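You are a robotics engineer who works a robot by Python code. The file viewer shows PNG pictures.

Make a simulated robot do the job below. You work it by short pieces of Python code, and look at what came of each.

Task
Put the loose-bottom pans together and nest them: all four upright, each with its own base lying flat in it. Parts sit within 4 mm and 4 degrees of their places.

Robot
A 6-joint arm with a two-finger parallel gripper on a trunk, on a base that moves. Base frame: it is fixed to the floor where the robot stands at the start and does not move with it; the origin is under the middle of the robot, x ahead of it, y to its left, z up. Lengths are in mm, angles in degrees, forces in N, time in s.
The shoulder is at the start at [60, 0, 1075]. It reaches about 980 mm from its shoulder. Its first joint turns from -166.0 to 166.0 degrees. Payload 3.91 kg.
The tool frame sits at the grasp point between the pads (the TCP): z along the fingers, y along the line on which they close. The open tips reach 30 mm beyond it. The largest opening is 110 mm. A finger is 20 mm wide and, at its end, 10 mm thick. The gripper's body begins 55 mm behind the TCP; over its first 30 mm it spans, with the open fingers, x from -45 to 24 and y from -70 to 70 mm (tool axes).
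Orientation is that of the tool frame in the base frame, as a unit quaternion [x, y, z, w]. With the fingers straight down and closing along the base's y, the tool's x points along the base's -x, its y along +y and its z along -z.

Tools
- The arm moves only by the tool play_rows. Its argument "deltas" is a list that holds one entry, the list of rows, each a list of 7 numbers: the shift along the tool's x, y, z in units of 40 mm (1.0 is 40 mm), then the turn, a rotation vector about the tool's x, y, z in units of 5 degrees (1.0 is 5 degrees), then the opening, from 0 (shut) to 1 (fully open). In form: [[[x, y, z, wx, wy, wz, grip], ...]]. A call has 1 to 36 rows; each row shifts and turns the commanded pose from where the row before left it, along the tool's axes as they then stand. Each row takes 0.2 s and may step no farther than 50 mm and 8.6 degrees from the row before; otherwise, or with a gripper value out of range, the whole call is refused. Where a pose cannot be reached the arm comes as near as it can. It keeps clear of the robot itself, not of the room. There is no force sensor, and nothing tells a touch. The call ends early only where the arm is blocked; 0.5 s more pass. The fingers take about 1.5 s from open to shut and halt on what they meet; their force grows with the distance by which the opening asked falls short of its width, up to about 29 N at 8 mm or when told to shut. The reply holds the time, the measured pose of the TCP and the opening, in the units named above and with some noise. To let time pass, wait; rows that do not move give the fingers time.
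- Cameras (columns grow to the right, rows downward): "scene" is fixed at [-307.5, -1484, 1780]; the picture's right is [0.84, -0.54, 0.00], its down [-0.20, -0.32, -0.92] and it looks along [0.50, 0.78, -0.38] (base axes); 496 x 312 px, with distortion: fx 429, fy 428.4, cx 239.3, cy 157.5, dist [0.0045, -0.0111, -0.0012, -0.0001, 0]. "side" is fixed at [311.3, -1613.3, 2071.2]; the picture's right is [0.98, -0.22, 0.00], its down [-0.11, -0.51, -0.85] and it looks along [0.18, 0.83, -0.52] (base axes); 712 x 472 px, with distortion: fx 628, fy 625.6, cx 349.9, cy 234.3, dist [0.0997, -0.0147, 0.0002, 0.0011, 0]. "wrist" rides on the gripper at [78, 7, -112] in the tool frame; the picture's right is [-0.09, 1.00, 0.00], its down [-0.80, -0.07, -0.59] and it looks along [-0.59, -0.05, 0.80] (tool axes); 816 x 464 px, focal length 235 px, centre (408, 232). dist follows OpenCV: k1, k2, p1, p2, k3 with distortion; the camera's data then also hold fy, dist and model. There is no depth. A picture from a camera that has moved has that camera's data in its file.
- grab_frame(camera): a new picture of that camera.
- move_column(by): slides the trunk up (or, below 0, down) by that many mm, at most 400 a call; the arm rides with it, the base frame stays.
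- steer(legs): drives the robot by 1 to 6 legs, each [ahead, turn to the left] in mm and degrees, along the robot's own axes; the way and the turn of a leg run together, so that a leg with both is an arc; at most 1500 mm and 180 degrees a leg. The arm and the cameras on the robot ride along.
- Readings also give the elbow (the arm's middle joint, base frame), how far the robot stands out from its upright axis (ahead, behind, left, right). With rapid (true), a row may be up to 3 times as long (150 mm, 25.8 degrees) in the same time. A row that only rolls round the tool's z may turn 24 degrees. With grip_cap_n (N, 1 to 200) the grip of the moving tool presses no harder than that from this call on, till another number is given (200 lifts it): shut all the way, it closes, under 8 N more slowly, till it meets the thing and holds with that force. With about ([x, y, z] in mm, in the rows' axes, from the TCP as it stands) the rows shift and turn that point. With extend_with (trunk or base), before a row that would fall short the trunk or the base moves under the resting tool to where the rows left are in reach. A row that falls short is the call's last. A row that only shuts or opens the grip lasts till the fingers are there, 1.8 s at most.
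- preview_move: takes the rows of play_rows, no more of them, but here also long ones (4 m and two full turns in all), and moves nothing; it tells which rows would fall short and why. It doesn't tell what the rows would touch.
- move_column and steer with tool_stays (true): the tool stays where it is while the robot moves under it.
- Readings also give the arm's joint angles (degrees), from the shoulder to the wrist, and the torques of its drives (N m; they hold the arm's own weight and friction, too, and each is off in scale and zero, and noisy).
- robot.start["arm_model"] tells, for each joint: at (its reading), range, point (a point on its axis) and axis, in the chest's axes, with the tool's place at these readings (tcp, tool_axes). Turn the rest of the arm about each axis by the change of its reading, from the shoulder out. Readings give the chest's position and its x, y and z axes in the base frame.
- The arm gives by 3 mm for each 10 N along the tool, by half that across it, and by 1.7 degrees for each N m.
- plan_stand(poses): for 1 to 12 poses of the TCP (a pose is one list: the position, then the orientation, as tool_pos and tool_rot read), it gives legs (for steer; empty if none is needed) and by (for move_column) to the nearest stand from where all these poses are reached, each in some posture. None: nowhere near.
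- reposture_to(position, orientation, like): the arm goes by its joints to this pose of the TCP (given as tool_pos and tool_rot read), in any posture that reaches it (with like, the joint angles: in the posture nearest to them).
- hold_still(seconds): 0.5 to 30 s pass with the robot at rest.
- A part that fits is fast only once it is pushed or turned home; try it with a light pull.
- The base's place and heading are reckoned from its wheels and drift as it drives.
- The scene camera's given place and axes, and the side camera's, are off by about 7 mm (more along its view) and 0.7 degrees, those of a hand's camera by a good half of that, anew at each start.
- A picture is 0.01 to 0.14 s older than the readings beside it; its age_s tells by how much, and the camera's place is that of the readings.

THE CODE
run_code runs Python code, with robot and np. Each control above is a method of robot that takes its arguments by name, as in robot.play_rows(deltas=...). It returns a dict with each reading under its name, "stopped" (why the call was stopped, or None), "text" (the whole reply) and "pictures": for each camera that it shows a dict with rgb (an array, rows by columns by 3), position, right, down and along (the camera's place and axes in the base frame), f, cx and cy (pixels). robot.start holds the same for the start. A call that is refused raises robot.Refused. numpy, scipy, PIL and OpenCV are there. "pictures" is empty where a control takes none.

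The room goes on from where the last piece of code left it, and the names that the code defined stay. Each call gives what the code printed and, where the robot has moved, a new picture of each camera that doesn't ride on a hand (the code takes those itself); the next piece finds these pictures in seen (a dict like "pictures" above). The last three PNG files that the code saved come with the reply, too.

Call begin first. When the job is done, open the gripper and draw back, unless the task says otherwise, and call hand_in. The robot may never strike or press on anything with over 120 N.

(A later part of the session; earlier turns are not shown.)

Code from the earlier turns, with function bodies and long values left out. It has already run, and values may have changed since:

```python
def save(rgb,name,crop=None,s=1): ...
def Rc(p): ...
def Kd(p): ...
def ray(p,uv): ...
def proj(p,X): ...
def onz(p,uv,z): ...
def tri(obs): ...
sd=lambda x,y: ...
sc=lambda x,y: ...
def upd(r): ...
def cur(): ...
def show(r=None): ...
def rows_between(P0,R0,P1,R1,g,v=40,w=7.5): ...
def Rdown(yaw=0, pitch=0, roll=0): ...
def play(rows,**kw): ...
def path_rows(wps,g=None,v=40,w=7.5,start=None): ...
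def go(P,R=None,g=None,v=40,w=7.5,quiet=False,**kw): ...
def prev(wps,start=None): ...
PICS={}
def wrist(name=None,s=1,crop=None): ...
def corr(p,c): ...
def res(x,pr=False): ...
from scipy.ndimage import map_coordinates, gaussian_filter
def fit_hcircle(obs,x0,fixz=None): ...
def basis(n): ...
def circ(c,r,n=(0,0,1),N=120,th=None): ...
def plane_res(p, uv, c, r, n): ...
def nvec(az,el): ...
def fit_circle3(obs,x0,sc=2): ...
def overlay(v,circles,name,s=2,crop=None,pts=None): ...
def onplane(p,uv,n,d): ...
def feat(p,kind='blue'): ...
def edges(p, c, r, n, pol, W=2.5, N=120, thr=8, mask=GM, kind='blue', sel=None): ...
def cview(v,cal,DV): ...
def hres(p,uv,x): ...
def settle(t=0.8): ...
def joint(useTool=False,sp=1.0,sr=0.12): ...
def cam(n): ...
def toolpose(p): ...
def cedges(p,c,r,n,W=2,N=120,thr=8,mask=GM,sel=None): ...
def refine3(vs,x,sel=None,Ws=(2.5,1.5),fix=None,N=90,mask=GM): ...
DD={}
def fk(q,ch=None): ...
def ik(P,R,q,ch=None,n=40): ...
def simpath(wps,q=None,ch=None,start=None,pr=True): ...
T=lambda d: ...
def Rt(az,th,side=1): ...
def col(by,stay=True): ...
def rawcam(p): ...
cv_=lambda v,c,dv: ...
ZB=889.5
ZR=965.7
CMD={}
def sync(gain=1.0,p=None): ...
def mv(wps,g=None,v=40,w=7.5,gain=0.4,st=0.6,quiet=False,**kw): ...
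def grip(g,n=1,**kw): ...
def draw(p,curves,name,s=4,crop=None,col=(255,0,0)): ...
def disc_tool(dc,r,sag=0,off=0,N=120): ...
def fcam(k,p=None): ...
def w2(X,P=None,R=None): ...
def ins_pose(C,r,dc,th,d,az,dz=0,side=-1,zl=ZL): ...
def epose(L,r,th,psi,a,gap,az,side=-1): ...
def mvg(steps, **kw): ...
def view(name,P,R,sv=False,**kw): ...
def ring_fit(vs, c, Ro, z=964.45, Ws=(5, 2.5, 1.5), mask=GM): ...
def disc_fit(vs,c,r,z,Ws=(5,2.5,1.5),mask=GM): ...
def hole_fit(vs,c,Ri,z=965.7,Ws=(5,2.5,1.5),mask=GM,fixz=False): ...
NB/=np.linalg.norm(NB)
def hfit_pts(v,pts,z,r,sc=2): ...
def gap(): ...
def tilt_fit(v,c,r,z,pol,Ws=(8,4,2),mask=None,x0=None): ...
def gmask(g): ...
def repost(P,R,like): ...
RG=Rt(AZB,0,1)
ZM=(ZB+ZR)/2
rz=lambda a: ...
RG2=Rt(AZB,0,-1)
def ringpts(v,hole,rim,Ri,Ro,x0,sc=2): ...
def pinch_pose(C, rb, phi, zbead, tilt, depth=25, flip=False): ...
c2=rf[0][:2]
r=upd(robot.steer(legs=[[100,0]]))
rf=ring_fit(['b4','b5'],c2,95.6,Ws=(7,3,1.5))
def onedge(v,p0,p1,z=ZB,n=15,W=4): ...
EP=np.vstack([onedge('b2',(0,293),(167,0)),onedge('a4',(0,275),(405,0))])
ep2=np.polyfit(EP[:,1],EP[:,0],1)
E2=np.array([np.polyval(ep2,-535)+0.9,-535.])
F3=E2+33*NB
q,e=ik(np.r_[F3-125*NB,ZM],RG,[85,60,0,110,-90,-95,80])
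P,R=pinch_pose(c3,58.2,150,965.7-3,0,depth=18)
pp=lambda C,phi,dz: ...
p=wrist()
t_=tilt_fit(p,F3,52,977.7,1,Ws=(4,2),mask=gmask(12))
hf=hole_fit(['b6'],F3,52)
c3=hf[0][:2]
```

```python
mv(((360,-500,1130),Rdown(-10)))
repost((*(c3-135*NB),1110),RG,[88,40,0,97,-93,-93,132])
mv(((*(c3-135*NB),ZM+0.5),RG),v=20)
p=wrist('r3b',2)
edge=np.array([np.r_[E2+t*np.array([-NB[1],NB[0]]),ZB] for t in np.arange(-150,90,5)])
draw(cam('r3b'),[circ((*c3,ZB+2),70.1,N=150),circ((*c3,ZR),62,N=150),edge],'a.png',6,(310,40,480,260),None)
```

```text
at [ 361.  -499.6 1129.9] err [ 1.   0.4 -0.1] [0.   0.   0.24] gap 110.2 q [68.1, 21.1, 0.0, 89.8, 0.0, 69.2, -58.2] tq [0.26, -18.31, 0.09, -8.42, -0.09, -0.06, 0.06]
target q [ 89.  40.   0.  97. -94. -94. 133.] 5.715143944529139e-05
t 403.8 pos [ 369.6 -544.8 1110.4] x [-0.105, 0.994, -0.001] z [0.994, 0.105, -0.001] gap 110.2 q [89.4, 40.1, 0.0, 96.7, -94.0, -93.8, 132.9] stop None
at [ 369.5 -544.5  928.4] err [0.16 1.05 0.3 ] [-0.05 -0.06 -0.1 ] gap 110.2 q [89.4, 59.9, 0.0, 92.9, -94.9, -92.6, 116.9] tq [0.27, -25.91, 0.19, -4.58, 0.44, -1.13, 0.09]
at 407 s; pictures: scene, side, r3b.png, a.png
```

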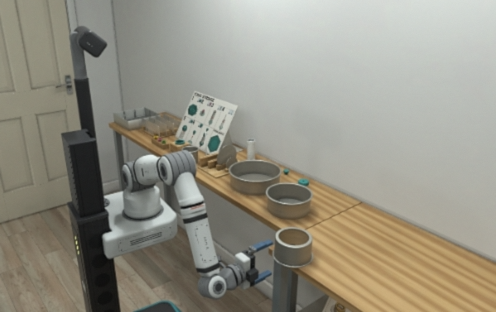

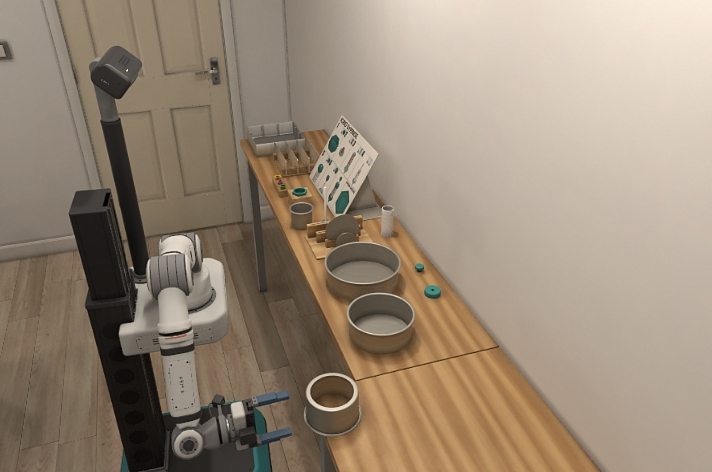

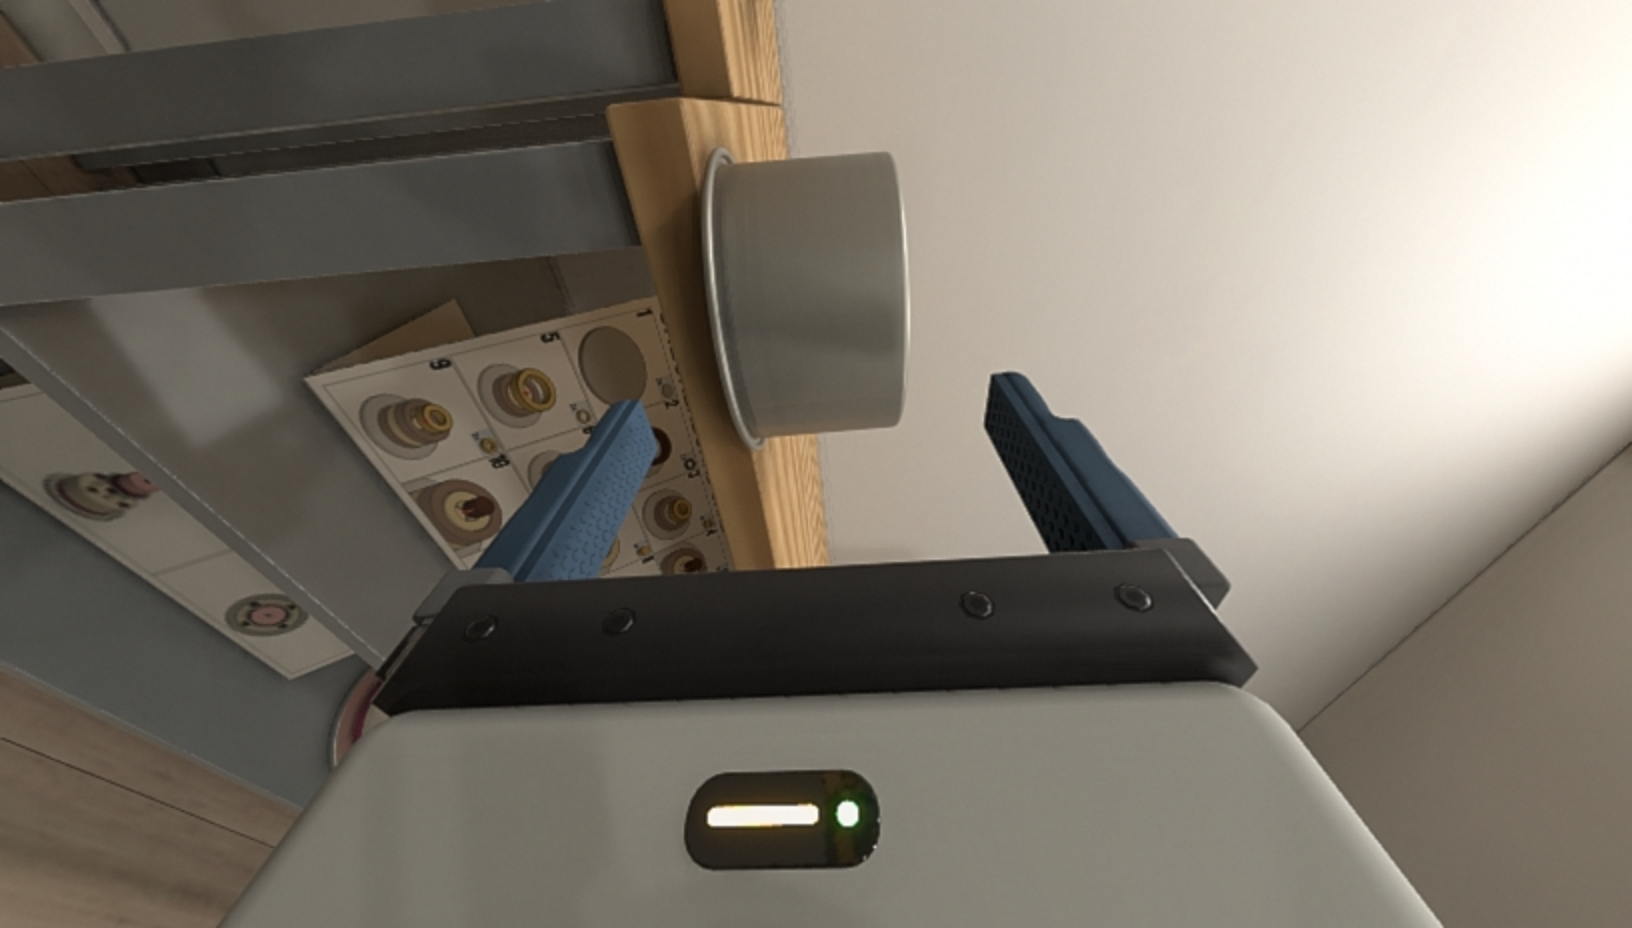

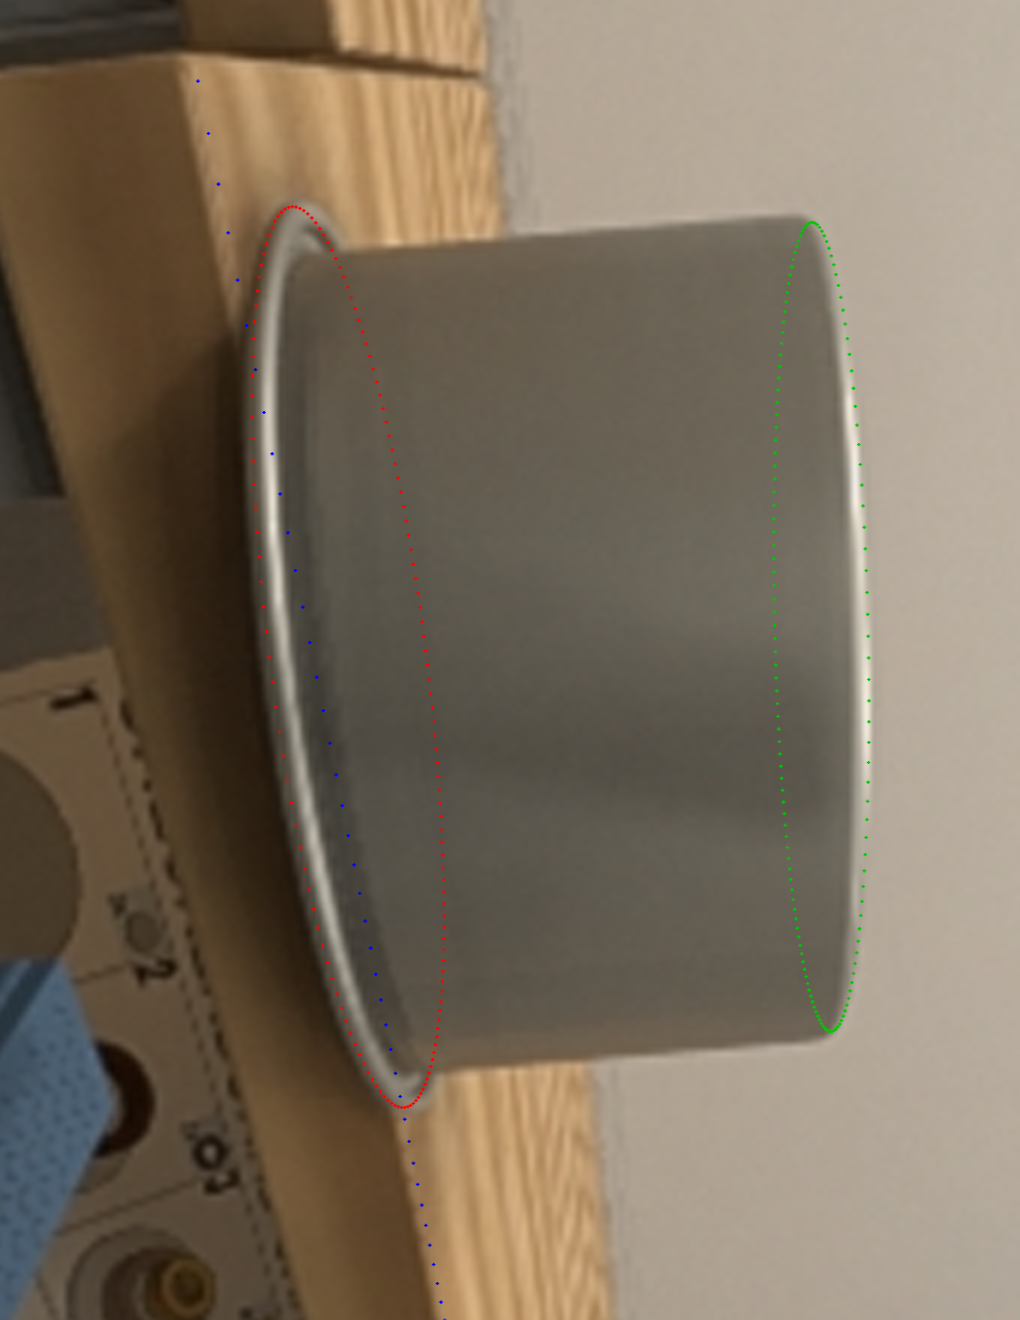

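```python
mv(((*(c3-70*NB),ZM+0.4),RG),v=8)
grip(84/110,n=4,grip_cap_n=10)
grip(73/110,n=6)
assert 73.5<gap()<79
grip(69/110,n=3,grip_cap_n=18)
grip(65/110,n=3,grip_cap_n=25)
assert 72<gap()<79
mv((CMD['P']+[0,0,15],None),v=4,gain=0)
p=wrist('r3c')
PF=np.r_[c3-40*NB,1005]
mv([((*(c3-70*NB),970),RG),(PF,RG)],v=12)
p=wrist('r3d')
```

```text
at [ 434.  -539.8  927.4] err [ 0.04 -1.3  -0.6 ] [-0.05 -0.06 -0.1 ] gap 110.2 q [82.9, 59.8, 0.0, 93.4, -89.1, -89.6, 116.6] tq [0.26, -25.66, 0.11, -4.61, 0.44, -1.15, 0.07]
gap 83.7 pos [ 434.5 -539.5  927.6] None
gap 76.0 pos [ 434.3 -539.6  927.8] None
gap 75.9 pos [ 434.3 -539.6  927.8] None
gap 75.9 pos [ 434.4 -539.6  927.8] None
at [ 433.3 -539.   942.3] err [-0.67  0.02 -0.46] [0.02 0.14 0.35] gap 75.9 q [82.9, 58.1, 0.0, 93.8, -89.6, -89.7, 118.0] tq [0.18, -26.46, 0.08, -5.1, 0.59, -1.41, 0.11]
at [ 464.5 -534.6 1005.4] err [0.72 0.64 0.4 ] [-0.01  0.11  0.31] gap 75.9 q [79.8, 50.9, 0.0, 96.1, -87.1, -88.0, 122.9] tq [0.19, -25.36, 0.11, -5.87, 0.74, -1.42, 0.08]
at 423 s; pictures: scene, side, r3c.png, r3d.png
```

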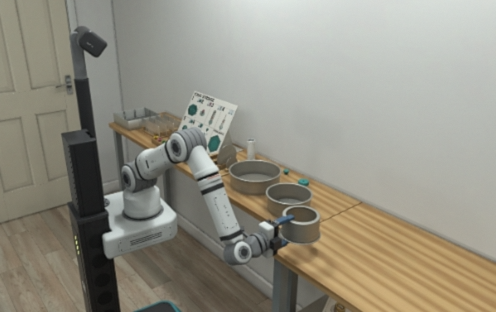

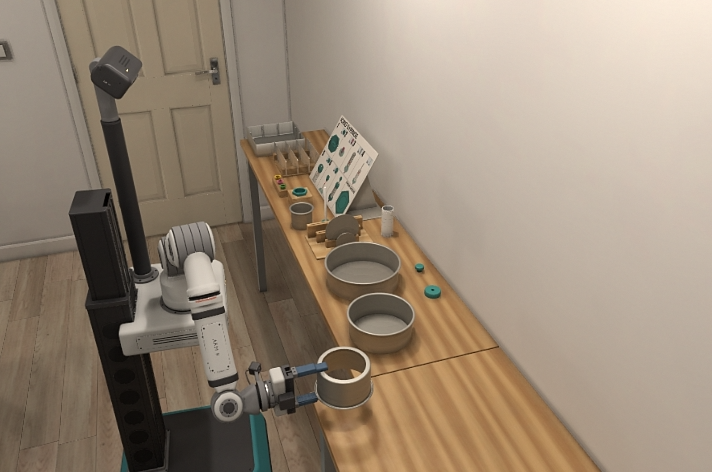

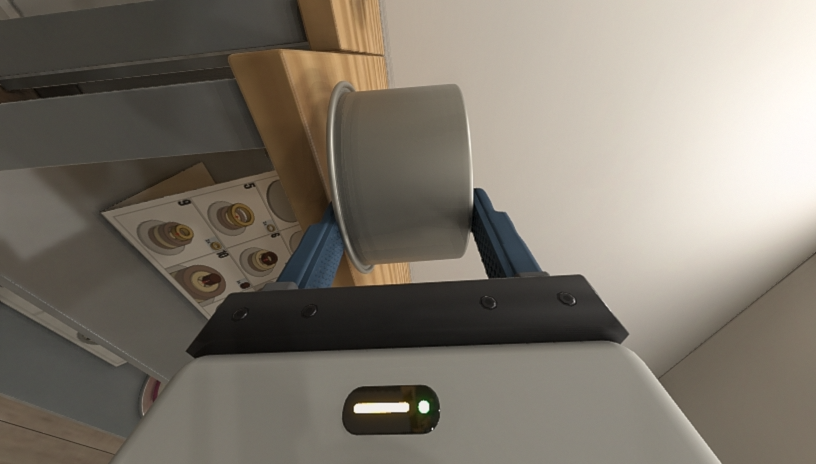

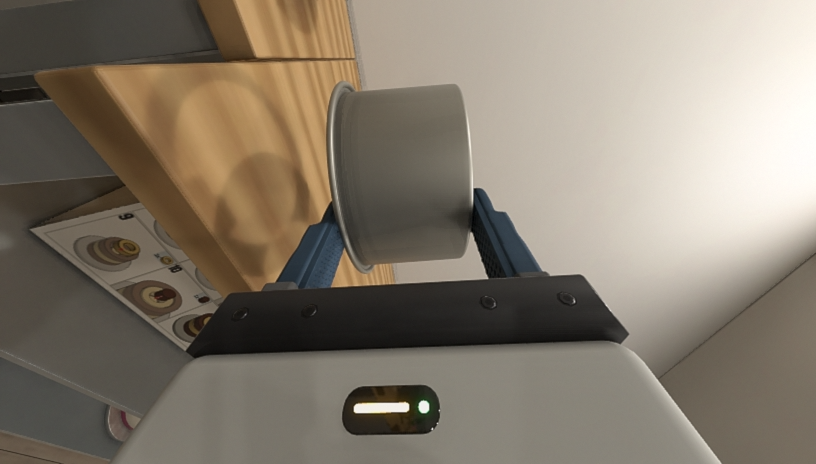

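```python
mv([(PF,RG@rz(-90)),(PF,RG2)],w=7,st=0.5)
assert gap()>72
mv([((*(c3-69*NB),975),RG2),((*(c3-69*NB),ZM+8),RG2)],v=10)
p=wrist('r3e')
print(np.abs(PICS['r3e']['rgb'][84,350:460].astype(int)-PICS['r3d']['rgb'][84,350:460]).mean())
im=np.hstack([PICS[k]['rgb'][50:300,260:560] for k in ('r3d','r3e')]);save(im,'a.png',None,3)
```

```text
at [ 464.9 -534.9 1005.6] err [1.12 0.34 0.6 ] [-0.05 -0.06  0.13] gap 75.9 q [79.8, 50.9, 0.0, 96.1, -86.7, -88.0, -57.0] tq [0.22, -25.6, 0.03, -5.84, 0.76, -1.42, 0.08]
at [ 436.4 -539.4  935.9] err [ 1.45 -1.01  0.3 ] [-0.05 -0.06  0.13] gap 75.9 q [82.8, 58.9, 0.0, 93.7, -89.2, -89.7, -62.5] tq [0.09, -26.8, 0.08, -5.04, 0.61, -1.49, 0.04]
14.615151515151515
at 432 s; pictures: scene, side, r3e.png, a.png
```

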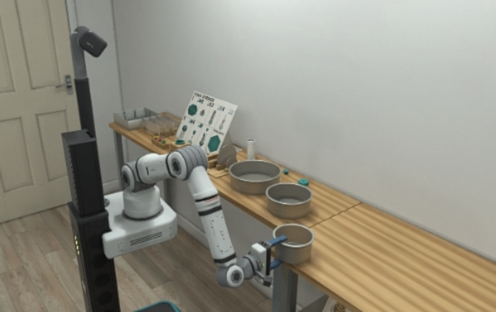

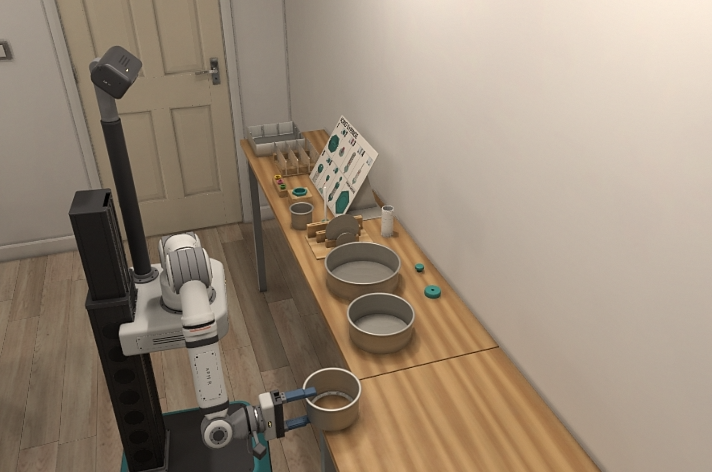

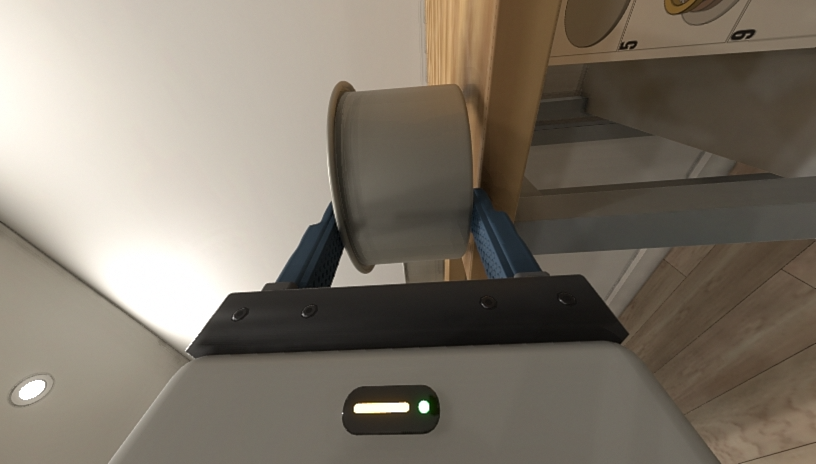

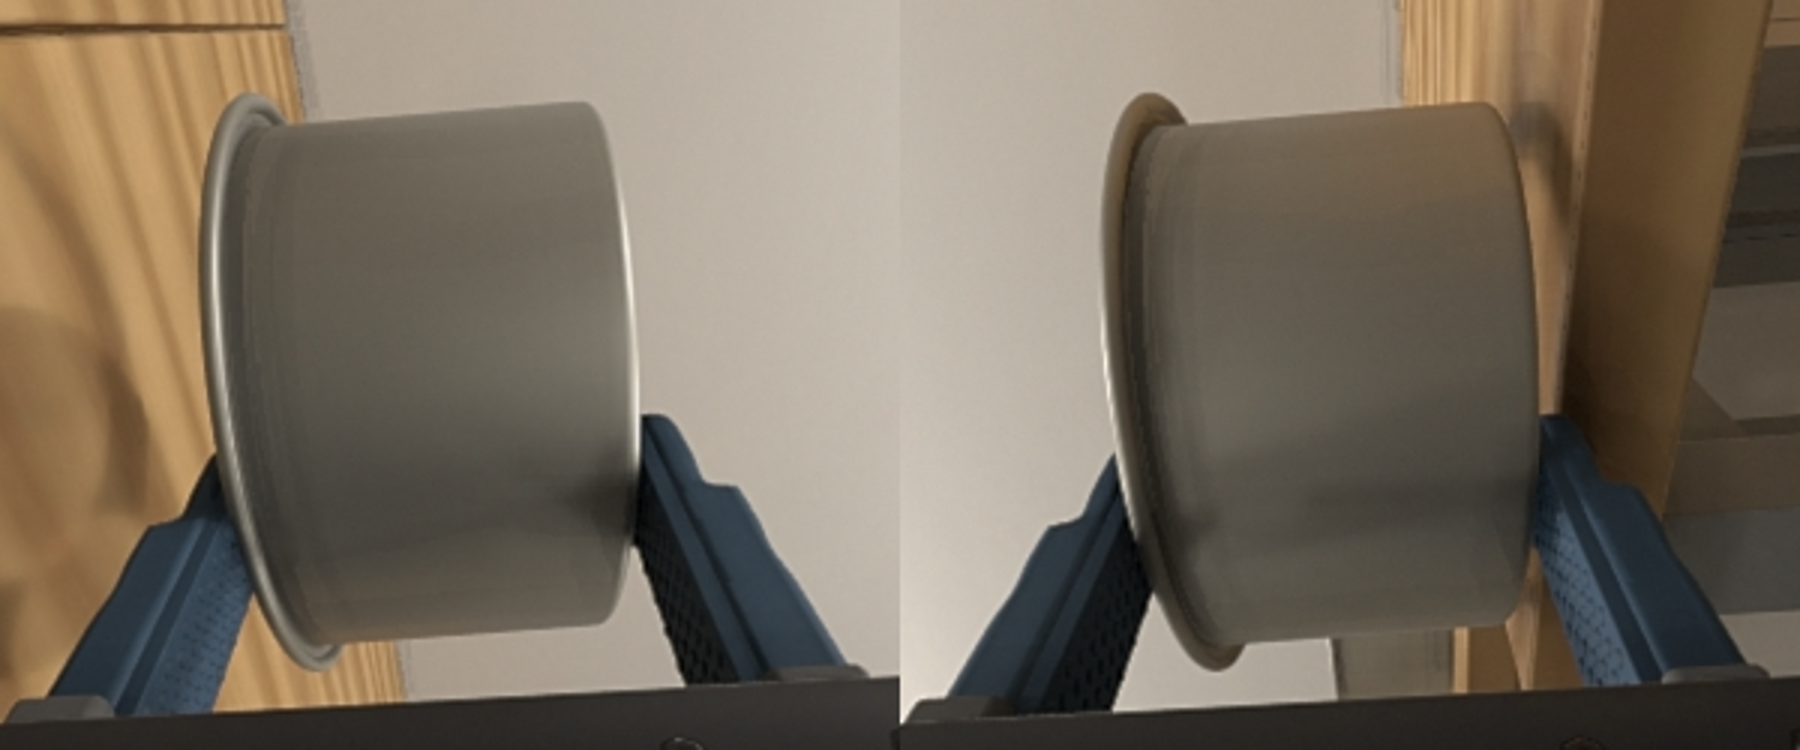

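```python
mv(((*(c3-69*NB),ZM+0.3),RG2),v=2,gain=0)
grip(1.0,n=4)
mv(((*(c3-135*NB),ZM),RG2),v=10)
mv(((*(c3-135*NB),1110),RG2),v=25)
repost((360,-500,1130),Rdown(-10),[68,21,0,90,0,69,-58])
view('b7',(530,-520,1090),Rdown(-10),True)
rf=ring_fit(['b7'],c3,70.2);hf=hole_fit(['b7'],c3,52,z=892.5);print(rf,hf);c3=(rf[0][:2]+hf[0][:2])/2
```

```text
at [ 434.4 -537.9  928.1] err [-0.55  0.49  0.2 ] [ 0.18 -0.16  0.25] gap 75.9 q [82.9, 59.8, 0.0, 93.4, -89.3, -89.8, -63.2] tq [0.24, -25.94, 0.19, -4.77, 0.52, -1.3, 0.07]
gap 110.1 pos [ 434.4 -538.   927.9] None
at [ 368.5 -545.6  927.2] err [-0.84 -0.05 -0.4 ] [ 0.18 -0.16  0.25] gap 110.1 q [89.4, 60.0, 0.0, 92.8, -95.1, -92.8, -63.0] tq [0.19, -25.42, 0.06, -4.75, 0.45, -1.17, 0.05]
at [ 370.7 -544.8 1109.5] err [ 1.36  0.75 -0.5 ] [ 0.07 -0.17  0.13] gap 110.1 q [89.4, 40.4, 0.0, 96.4, -94.1, -94.1, -46.8] tq [0.2, -22.65, -0.07, -6.45, 0.72, -0.96, 0.05]
target q [ 68.  21.   0.  90.   0.  69. -58.] 0.003255618148665429
t 445.7 pos [ 359.3 -500.9 1129.6] x [-0.986, 0.169, 0.0] z [0.0, 0.002, -1.0] gap 110.1 q [68.2, 21.1, 0.0, 89.9, 0.1, 68.9, -58.4] stop None
(array([ 504.3 , -529.52,  963.67]), np.float64(0.2974770800584915), 171) (array([ 504.49, -529.14,  893.15]), np.float64(0.09486155142819652), 84)
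at 448 s; pictures: scene, side, b7.png
```

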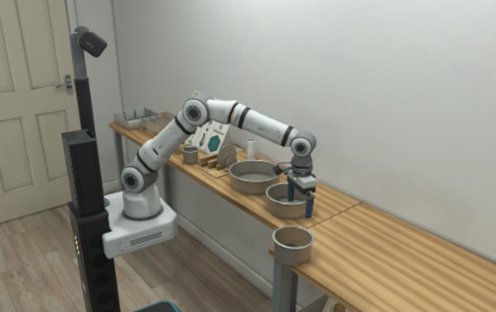

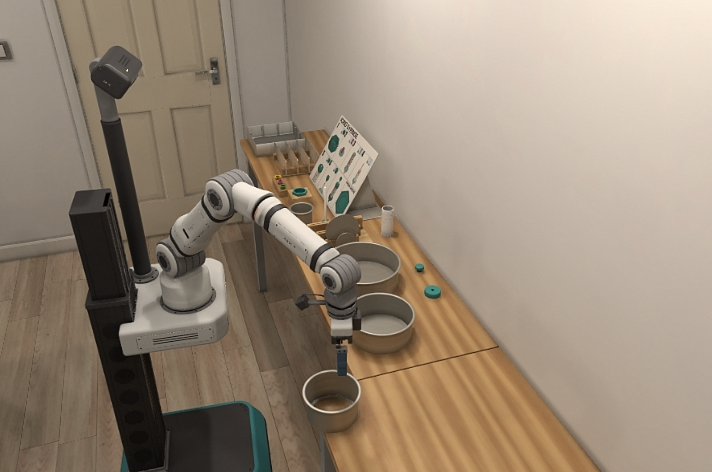

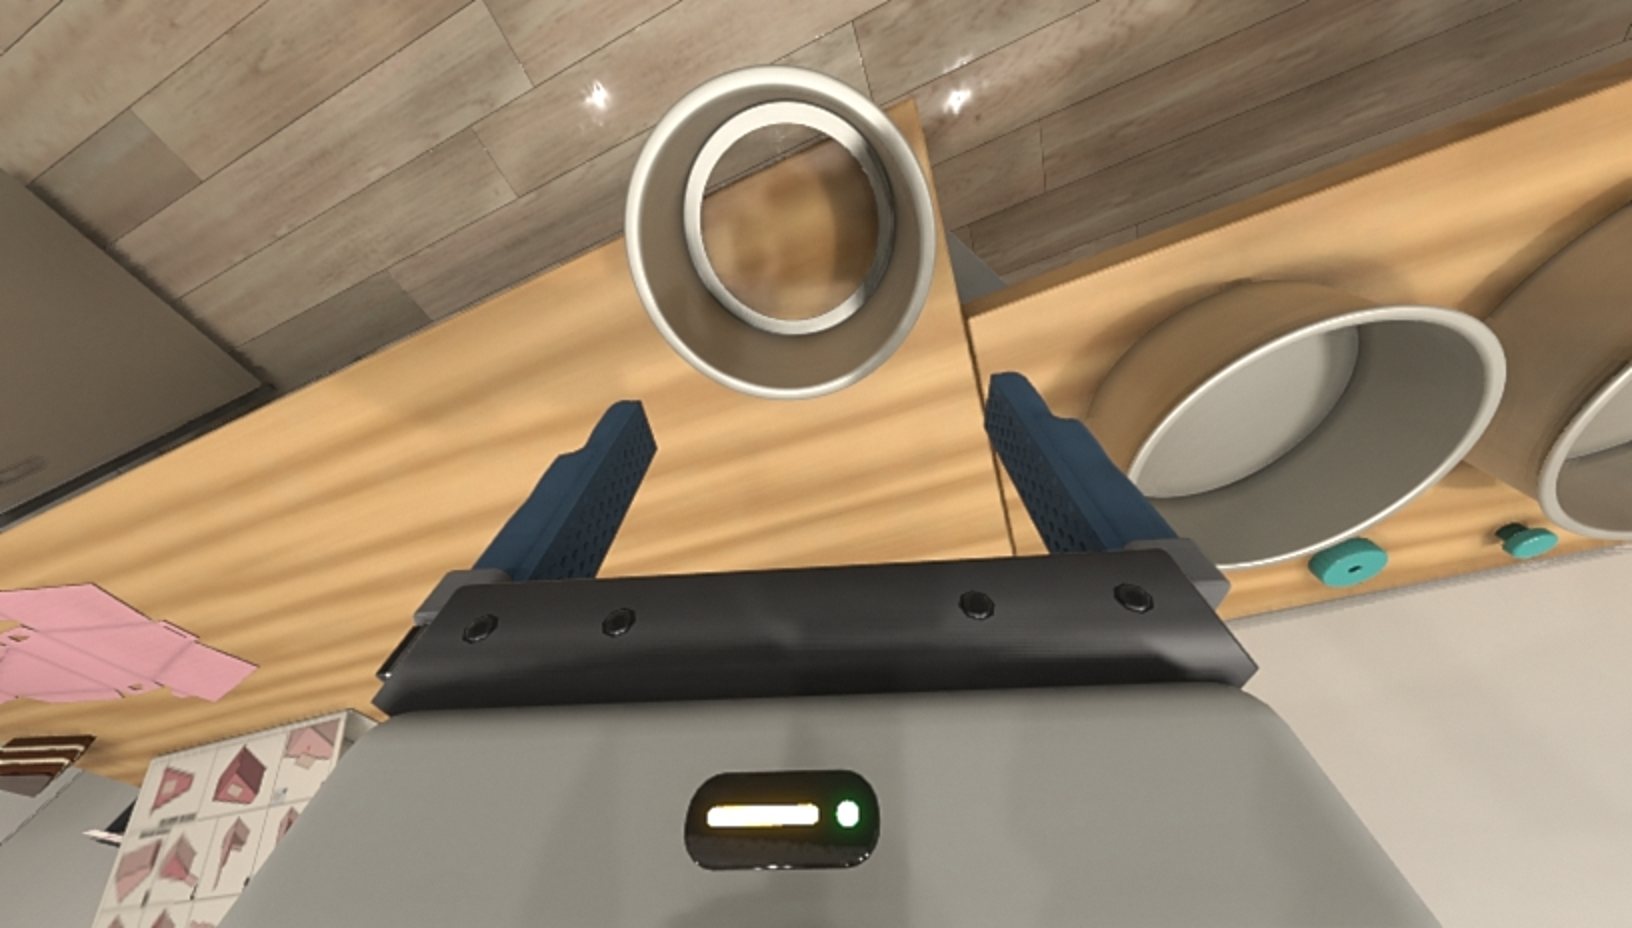

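```python
def pinch_up(C,rb,phi,zb,tilt=6.2,op=24,ask=5,cap=8,depth=25):
    P,R=pinch_pose(C,rb,phi,zb,tilt,depth)
    mv((P-85*R[:,2],R),g=op/110,quiet=True)
    mv((P,R),v=10)
    grip(12.5/110,n=5,grip_cap_n=cap)
    grip(ask/110,n=6)
    assert 7<gap()<10
pinch_up(c3,67.0,90,963)
mv((CMD['P']+[0,0,12],None),v=3,gain=0)
p=wrist('r3f');print(tilt_fit('r3f',c3,52,904.5,1,Ws=(3,2,1.5),mask=gmask(8)));assert gap()>7
c3=np.array([585.,-535.])
mv(pinch_pose(c3,67,90,975,6.2),v=8,gain=0)
mv(pinch_pose(c3,67,90,962.3,6.2),v=2,gain=0)
grip(16/110,n=3)
mv((CMD['P']-80*CMD['R'][:,2],None),v=8)
view('b8',(600,-520,1090),Rdown(-10),True,g=1.0,grip_cap_n=29)
view('b9',(570,-500,1090),Rdown(-70))
rf=ring_fit(['b8','b9'],c3,70.2);hf=hole_fit(['b8','b9'],c3,52,z=892.5);print(rf,hf);c3=(rf[0][:2]+hf[0][:2])/2
```

```text
at [ 503.8 -463.5  937.9] err [-0.59  1.53 -0.25] [-0.22 -0.01 -0.11] gap 23.5 q [52.1, 36.4, 0.0, 97.7, -6.0, 41.1, -47.6] tq [0.23, -22.35, 0.17, -6.87, -0.13, -0.15, 0.05]
gap 14.5 pos [ 503.4 -463.1  937.9] None
gap 8.1 pos [ 503.7 -463.2  938.3] None
at [ 504.3 -463.4  950.4] err [0.14 1.02 0.35] [ 0.1   0.11 -0.07] gap 8.1 q [52.1, 35.3, 0.0, 97.3, -5.7, 42.7, -48.0] tq [0.17, -22.76, 0.06, -7.47, -0.19, -0.26, 0.06]
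(array([ 500.67, -522.21,  907.63,    0.02,    4.14]), np.float64(0.07877754276300683), 49)
at [ 583.9 -470.4  950.2] err [-1.1   0.3   0.05] [ 0.01  0.11 -0.12] gap 8.1 q [46.6, 42.4, 0.0, 83.9, -5.7, 49.4, -43.0] tq [0.26, -25.79, 0.08, -7.76, -0.22, -0.26, 0.06]
at [ 583.4 -470.3  938.5] err [-1.6   0.4   1.05] [ 0.01  0.11 -0.12] gap 8.1 q [46.6, 43.2, 0.0, 84.3, -5.8, 48.1, -42.7] tq [0.01, -23.57, 0.14, -6.53, -0.13, -0.15, 0.08]
gap 16.1 pos [ 585.1 -471.3  937. ] None
at [ 583.8 -462.6 1017.2] err [-1.2  -0.54  0.22] [ 0.01  0.11 -0.12] gap 16.1 q [46.1, 36.9, 0.0, 82.5, -5.3, 56.2, -43.2] tq [0.21, -23.14, 0.07, -7.91, -0.17, -0.16, 0.06]
(array([ 584.82, -535.98,  963.99]), np.float64(0.31275661590093573), 346) (array([ 585.16, -535.76,  893.34]), np.float64(0.10350464662717096), 163)
at 475 s; pictures: scene, side, r3f.png, b8.png
```

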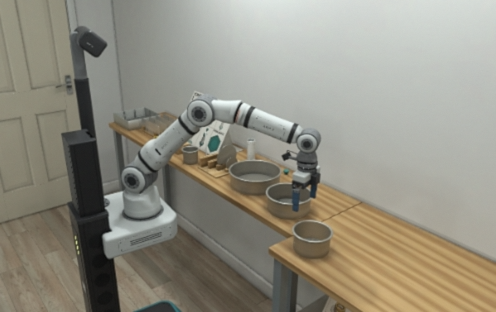

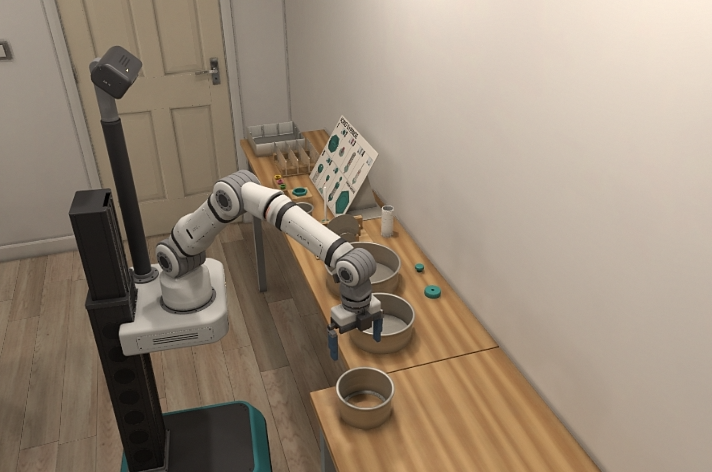

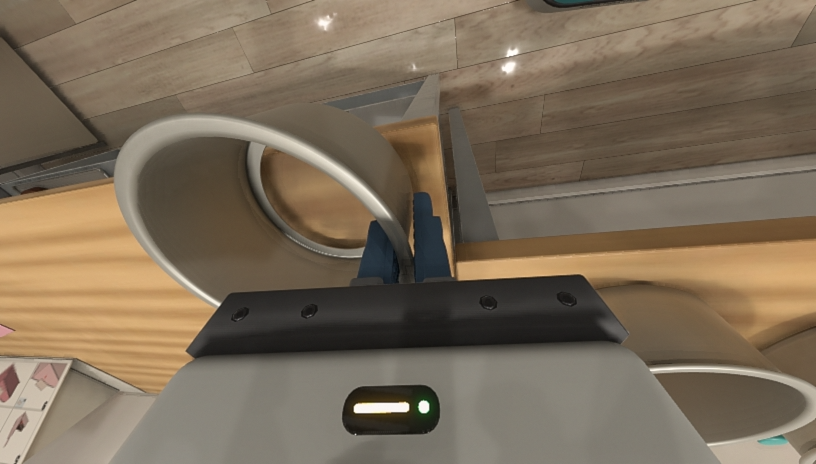

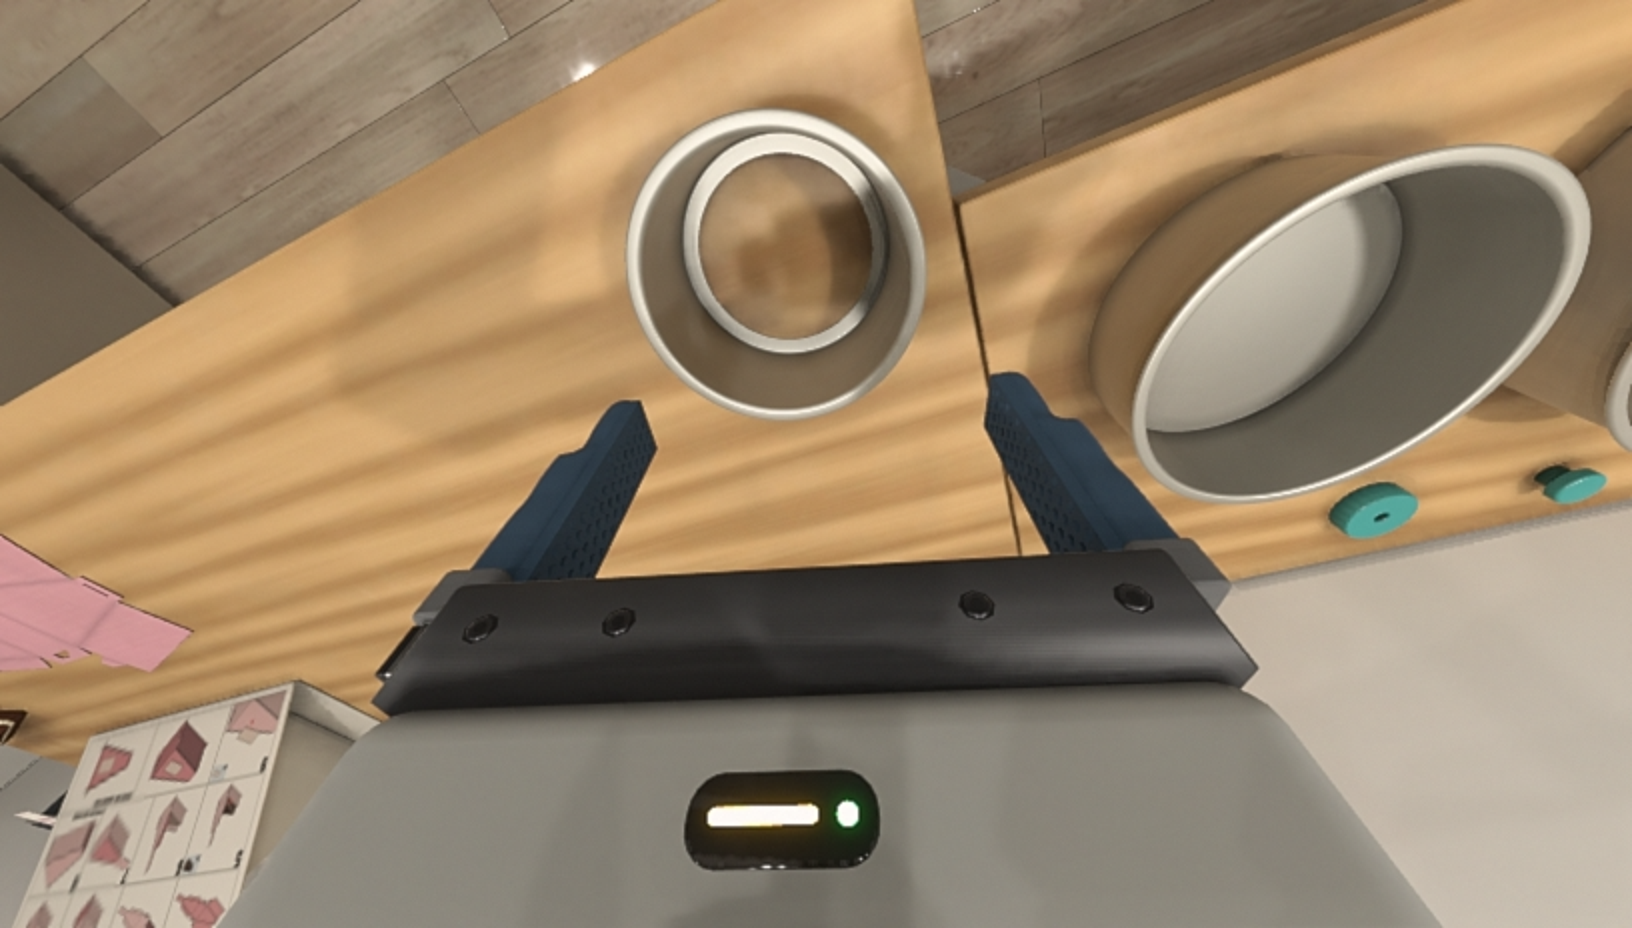

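```python
mv([((600,-300,1160),Rdown(-20)),((650,100,1160),Rdown(6)),((683.4,217.8,1110),Rdown(6))],g=0.25)
mv(((683.4,217.8,1060),Rdown(6)),v=15)
p=wrist('d3a');q=cam(p)
x=DD[3][0];draw(q,[circ(x[:3],60.7,nvec(x[4],x[5])),circ(DD[4][0][:3],35.3,nvec(*DD[4][0][4:]))],'a.png',6,(310,30,490,260))
```

```text
at [ 684.1  219.1 1109.3] err [ 0.7  1.3 -0.7] [ 0.22  0.13 -0.16] gap 27.5 q [-22.6, 26.0, 0.0, 85.4, 0.3, 68.6, 16.7] tq [0.0, -20.04, 0.14, -8.49, -0.05, -0.11, 0.07]
at [ 682.3  217.8 1061.4] err [-1.1  0.   1.4] [ 0.22  0.13 -0.16] gap 27.5 q [-22.5, 28.2, 0.0, 89.8, 0.3, 61.9, 16.5] tq [0.18, -20.95, 0.05, -8.0, -0.08, -0.06, 0.06]
at 482 s; pictures: scene, side, d3a.png, a.png
```

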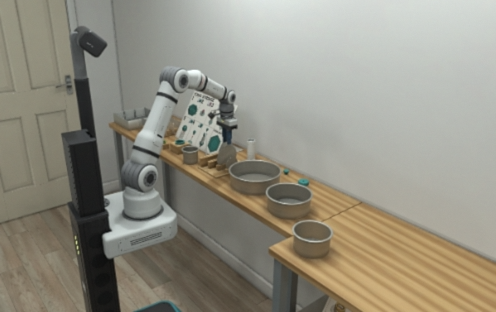

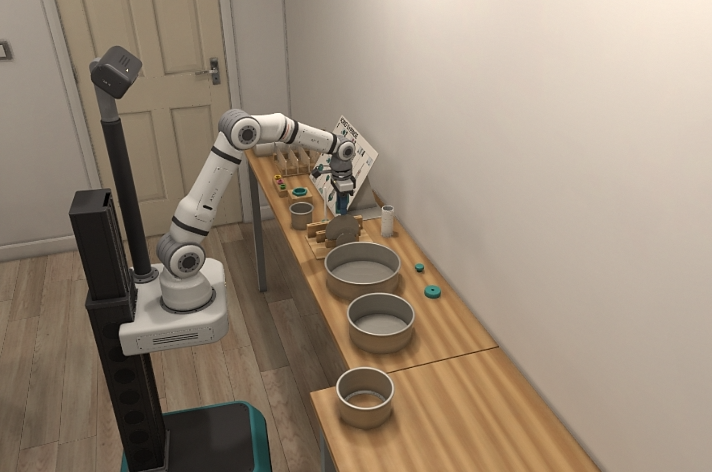

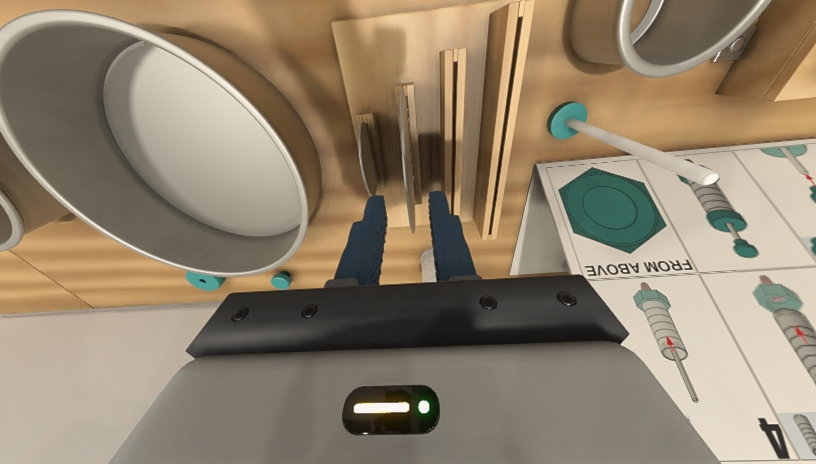

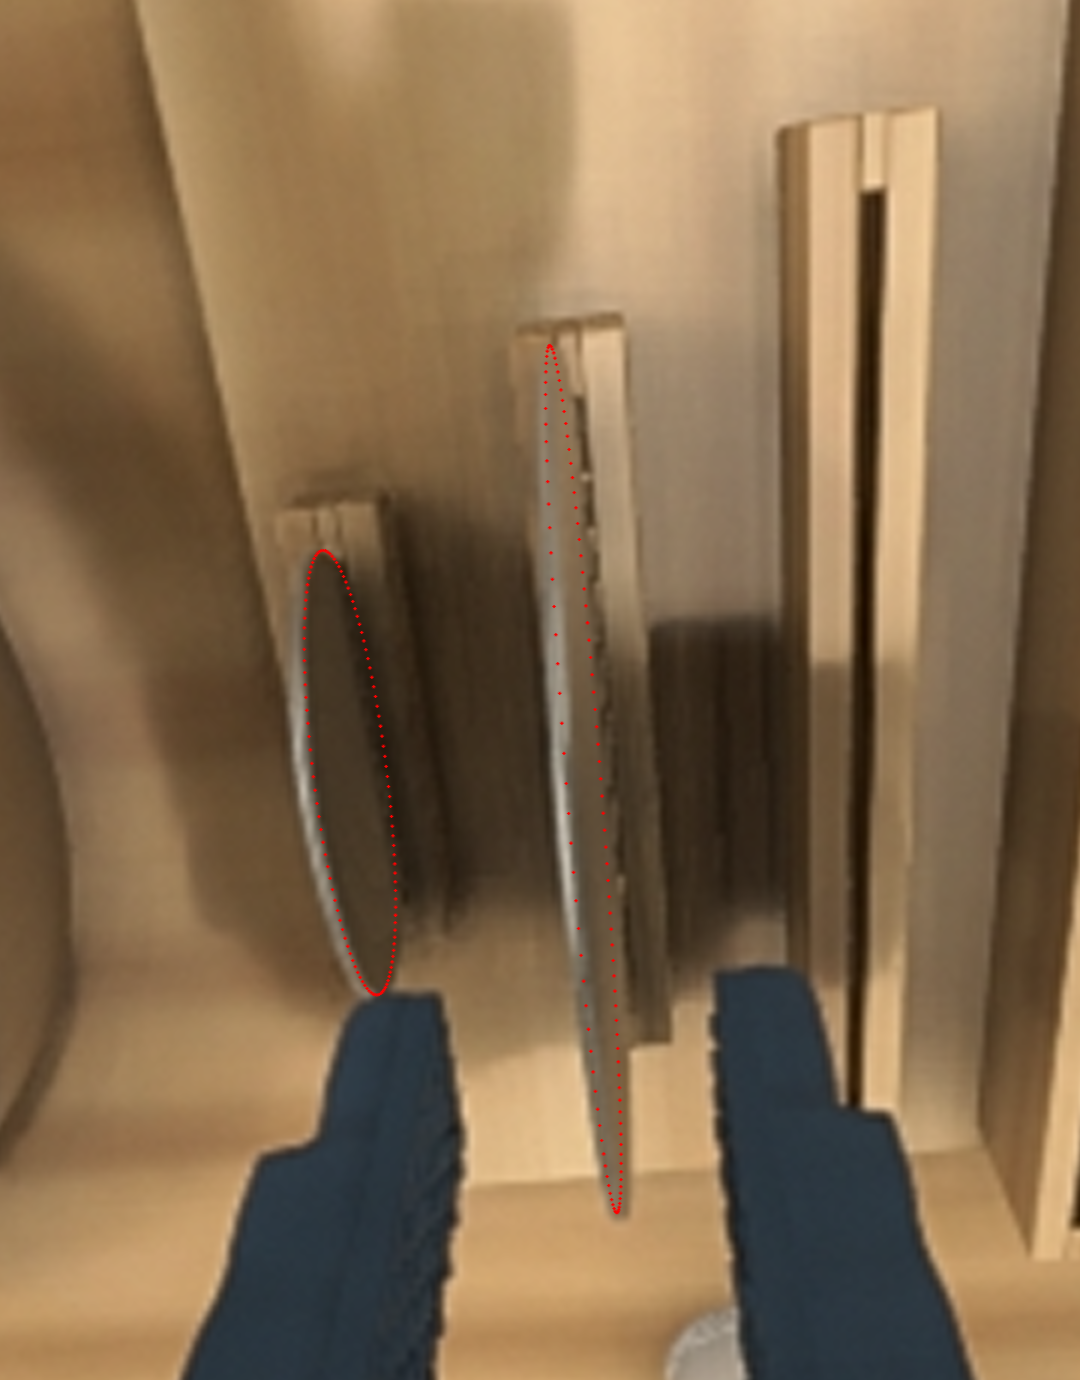

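```python
mv(((683.5,217.6,1024.2),Rdown(6.0)),v=12)
p=wrist('d3b');Pg,Rg=toolpose(p);print(Pg)
grip(6/110,n=2)
grip(0,n=4,grip_cap_n=20)
assert 1<gap()<3
DC3=np.array([0,0,66.3])
mv(((683.5,217.6,1044),Rdown(6.0)),v=5,gain=0)
mv(((683.5,217.6,1130),Rdown(6.0)),v=12,gain=0)
AZ3=np.degrees(np.arctan2(c3[1],c3[0]-160.6));print(AZ3)
wp=[((620,0,1160),Rdown(30)),((520,-380,1150),Rdown(90+AZ3)),((470,-390,1130),Rt(AZ3,65,-1))]
simpath(wp)
mv(wp,v=25,w=5)
assert 1<gap()<3
col(-250);settle();sync(1.0)
simpath([ins_pose(c3,60.7,DC3,41,4,AZ3,95),ins_pose(c3,60.7,DC3,41,10,AZ3,0),epose((*(c3+56*np.array([np.cos(np.radians(AZ3)),np.sin(np.radians(AZ3))])),892),60.7,37,78,-40,34,AZ3)])
mv(ins_pose(c3,60.7,DC3,41,4,AZ3,95),v=20,w=4)
p=wrist('d3d');q=cam(p);P,R=toolpose(p)
draw(q,[w2(disc_tool(DC3,60.7),P,R),circ((*c3,964.5),70.2),circ((*c3,892.3),52)],'a.png',5,(370,30,650,290),None)
draw(fcam('side'),[w2(disc_tool(DC3,60.7),P,R)[::3],circ((*c3,964.5),70.2,N=40)],'c.png',8,(290,300,440,440))
```

```text
at [ 686.   217.3 1025.3] err [ 2.5 -0.3  1.1] [-0.1  -0.23  0.31] gap 27.5 q [-22.5, 30.5, 0.0, 92.2, -0.2, 57.1, 16.3] tq [0.2, -21.57, 0.03, -7.67, -0.06, -0.03, 0.04]
[ 685.34  216.99 1025.03]
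gap 6.8 pos [ 684.   217.4 1024. ] None
gap 1.6 pos [ 684.7  218.4 1024.9] None
at [ 683.4  218.2 1042.6] err [-0.1  0.6 -1.4] [0.11 0.12 0.07] gap 1.6 q [-22.6, 29.2, 0.0, 91.1, 0.2, 59.6, 16.4] tq [1.65, -21.28, -0.01, -7.87, -0.64, 0.05, 0.12]
at [ 682.9  218.2 1129.4] err [-0.6  0.6 -0.6] [-0.22 -0.13 -0.04] gap 1.6 q [-22.7, 25.2, 0.0, 83.7, -0.3, 71.1, 16.9] tq [0.16, -20.43, -0.01, -8.33, -0.06, -0.07, 0.06]
-51.6219374892413
[ 620.    0. 1160.] q [ -0.   9.   0. 102.   0.  69. -30.] maxstep 4.6 err 0.0 min|q6| 69  elbow [ 261.   -0. 1462.]
[ 520. -380. 1150.] q [ 47.  18.   0.  91.   0.  71. -85.] maxstep 3.1 err 0.0 min|q6| 68  elbow [ 271. -117. 1441.]
[ 470. -390. 1130.] q [ 51.   5.   0. 115.  -0.  35. -90.] maxstep 6.1 err 0.0 min|q6| 35  elbow [ 205.  -57. 1468.]
at [ 468.8 -388.8 1129.7] err [-1.2  1.2 -0.3] [-0.11  0.1  -0.02] gap 1.6 q [51.5, 4.6, 0.0, 115.1, -0.3, 35.3, -89.7] tq [0.16, -12.25, -0.05, -8.81, -0.07, -0.64, 0.03]
column [100.4, -1.2, 825.9] None
t 503.1 pos [ 468.7 -388.6 1129.9] x [-0.784, -0.621, 0.002] z [0.26, -0.331, -0.907] gap 1.6 q [51.5, 1.8, 0.0, 79.5, -0.2, 73.8, -89.8] stop None
[ 556. -500. 1071.] q [ 52.  11.   0.  86.  -0.  34. -90.] maxstep 5.7 err 0.0 min|q6| 34  elbow [ 229.  -87. 1212.]
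[ 560. -504.  976.] q [ 52.  13.   0.  98.  -0.  20. -90.] maxstep 3.5 err 0.0 min|q6| 20  elbow [ 241. -102. 1207.]
[ 561. -506. 1035.] q [ 52.  31.   0.  51.  -0.  86. -90.] maxstep 7.8 err 0.0 min|q6| 27  elbow [ 310. -189. 1148.]
at [ 555.7 -500.1 1072.2] err [-0.71 -0.32  1.13] [-0.11 -0.17 -0.08] gap 1.6 q [51.6, 10.6, 0.0, 86.0, -0.1, 34.2, -89.9] tq [0.1, -16.39, 0.1, -9.95, -0.08, -1.07, 0.05]
at 506 s; pictures: scene, side, d3d.png, a.png, c.png
```

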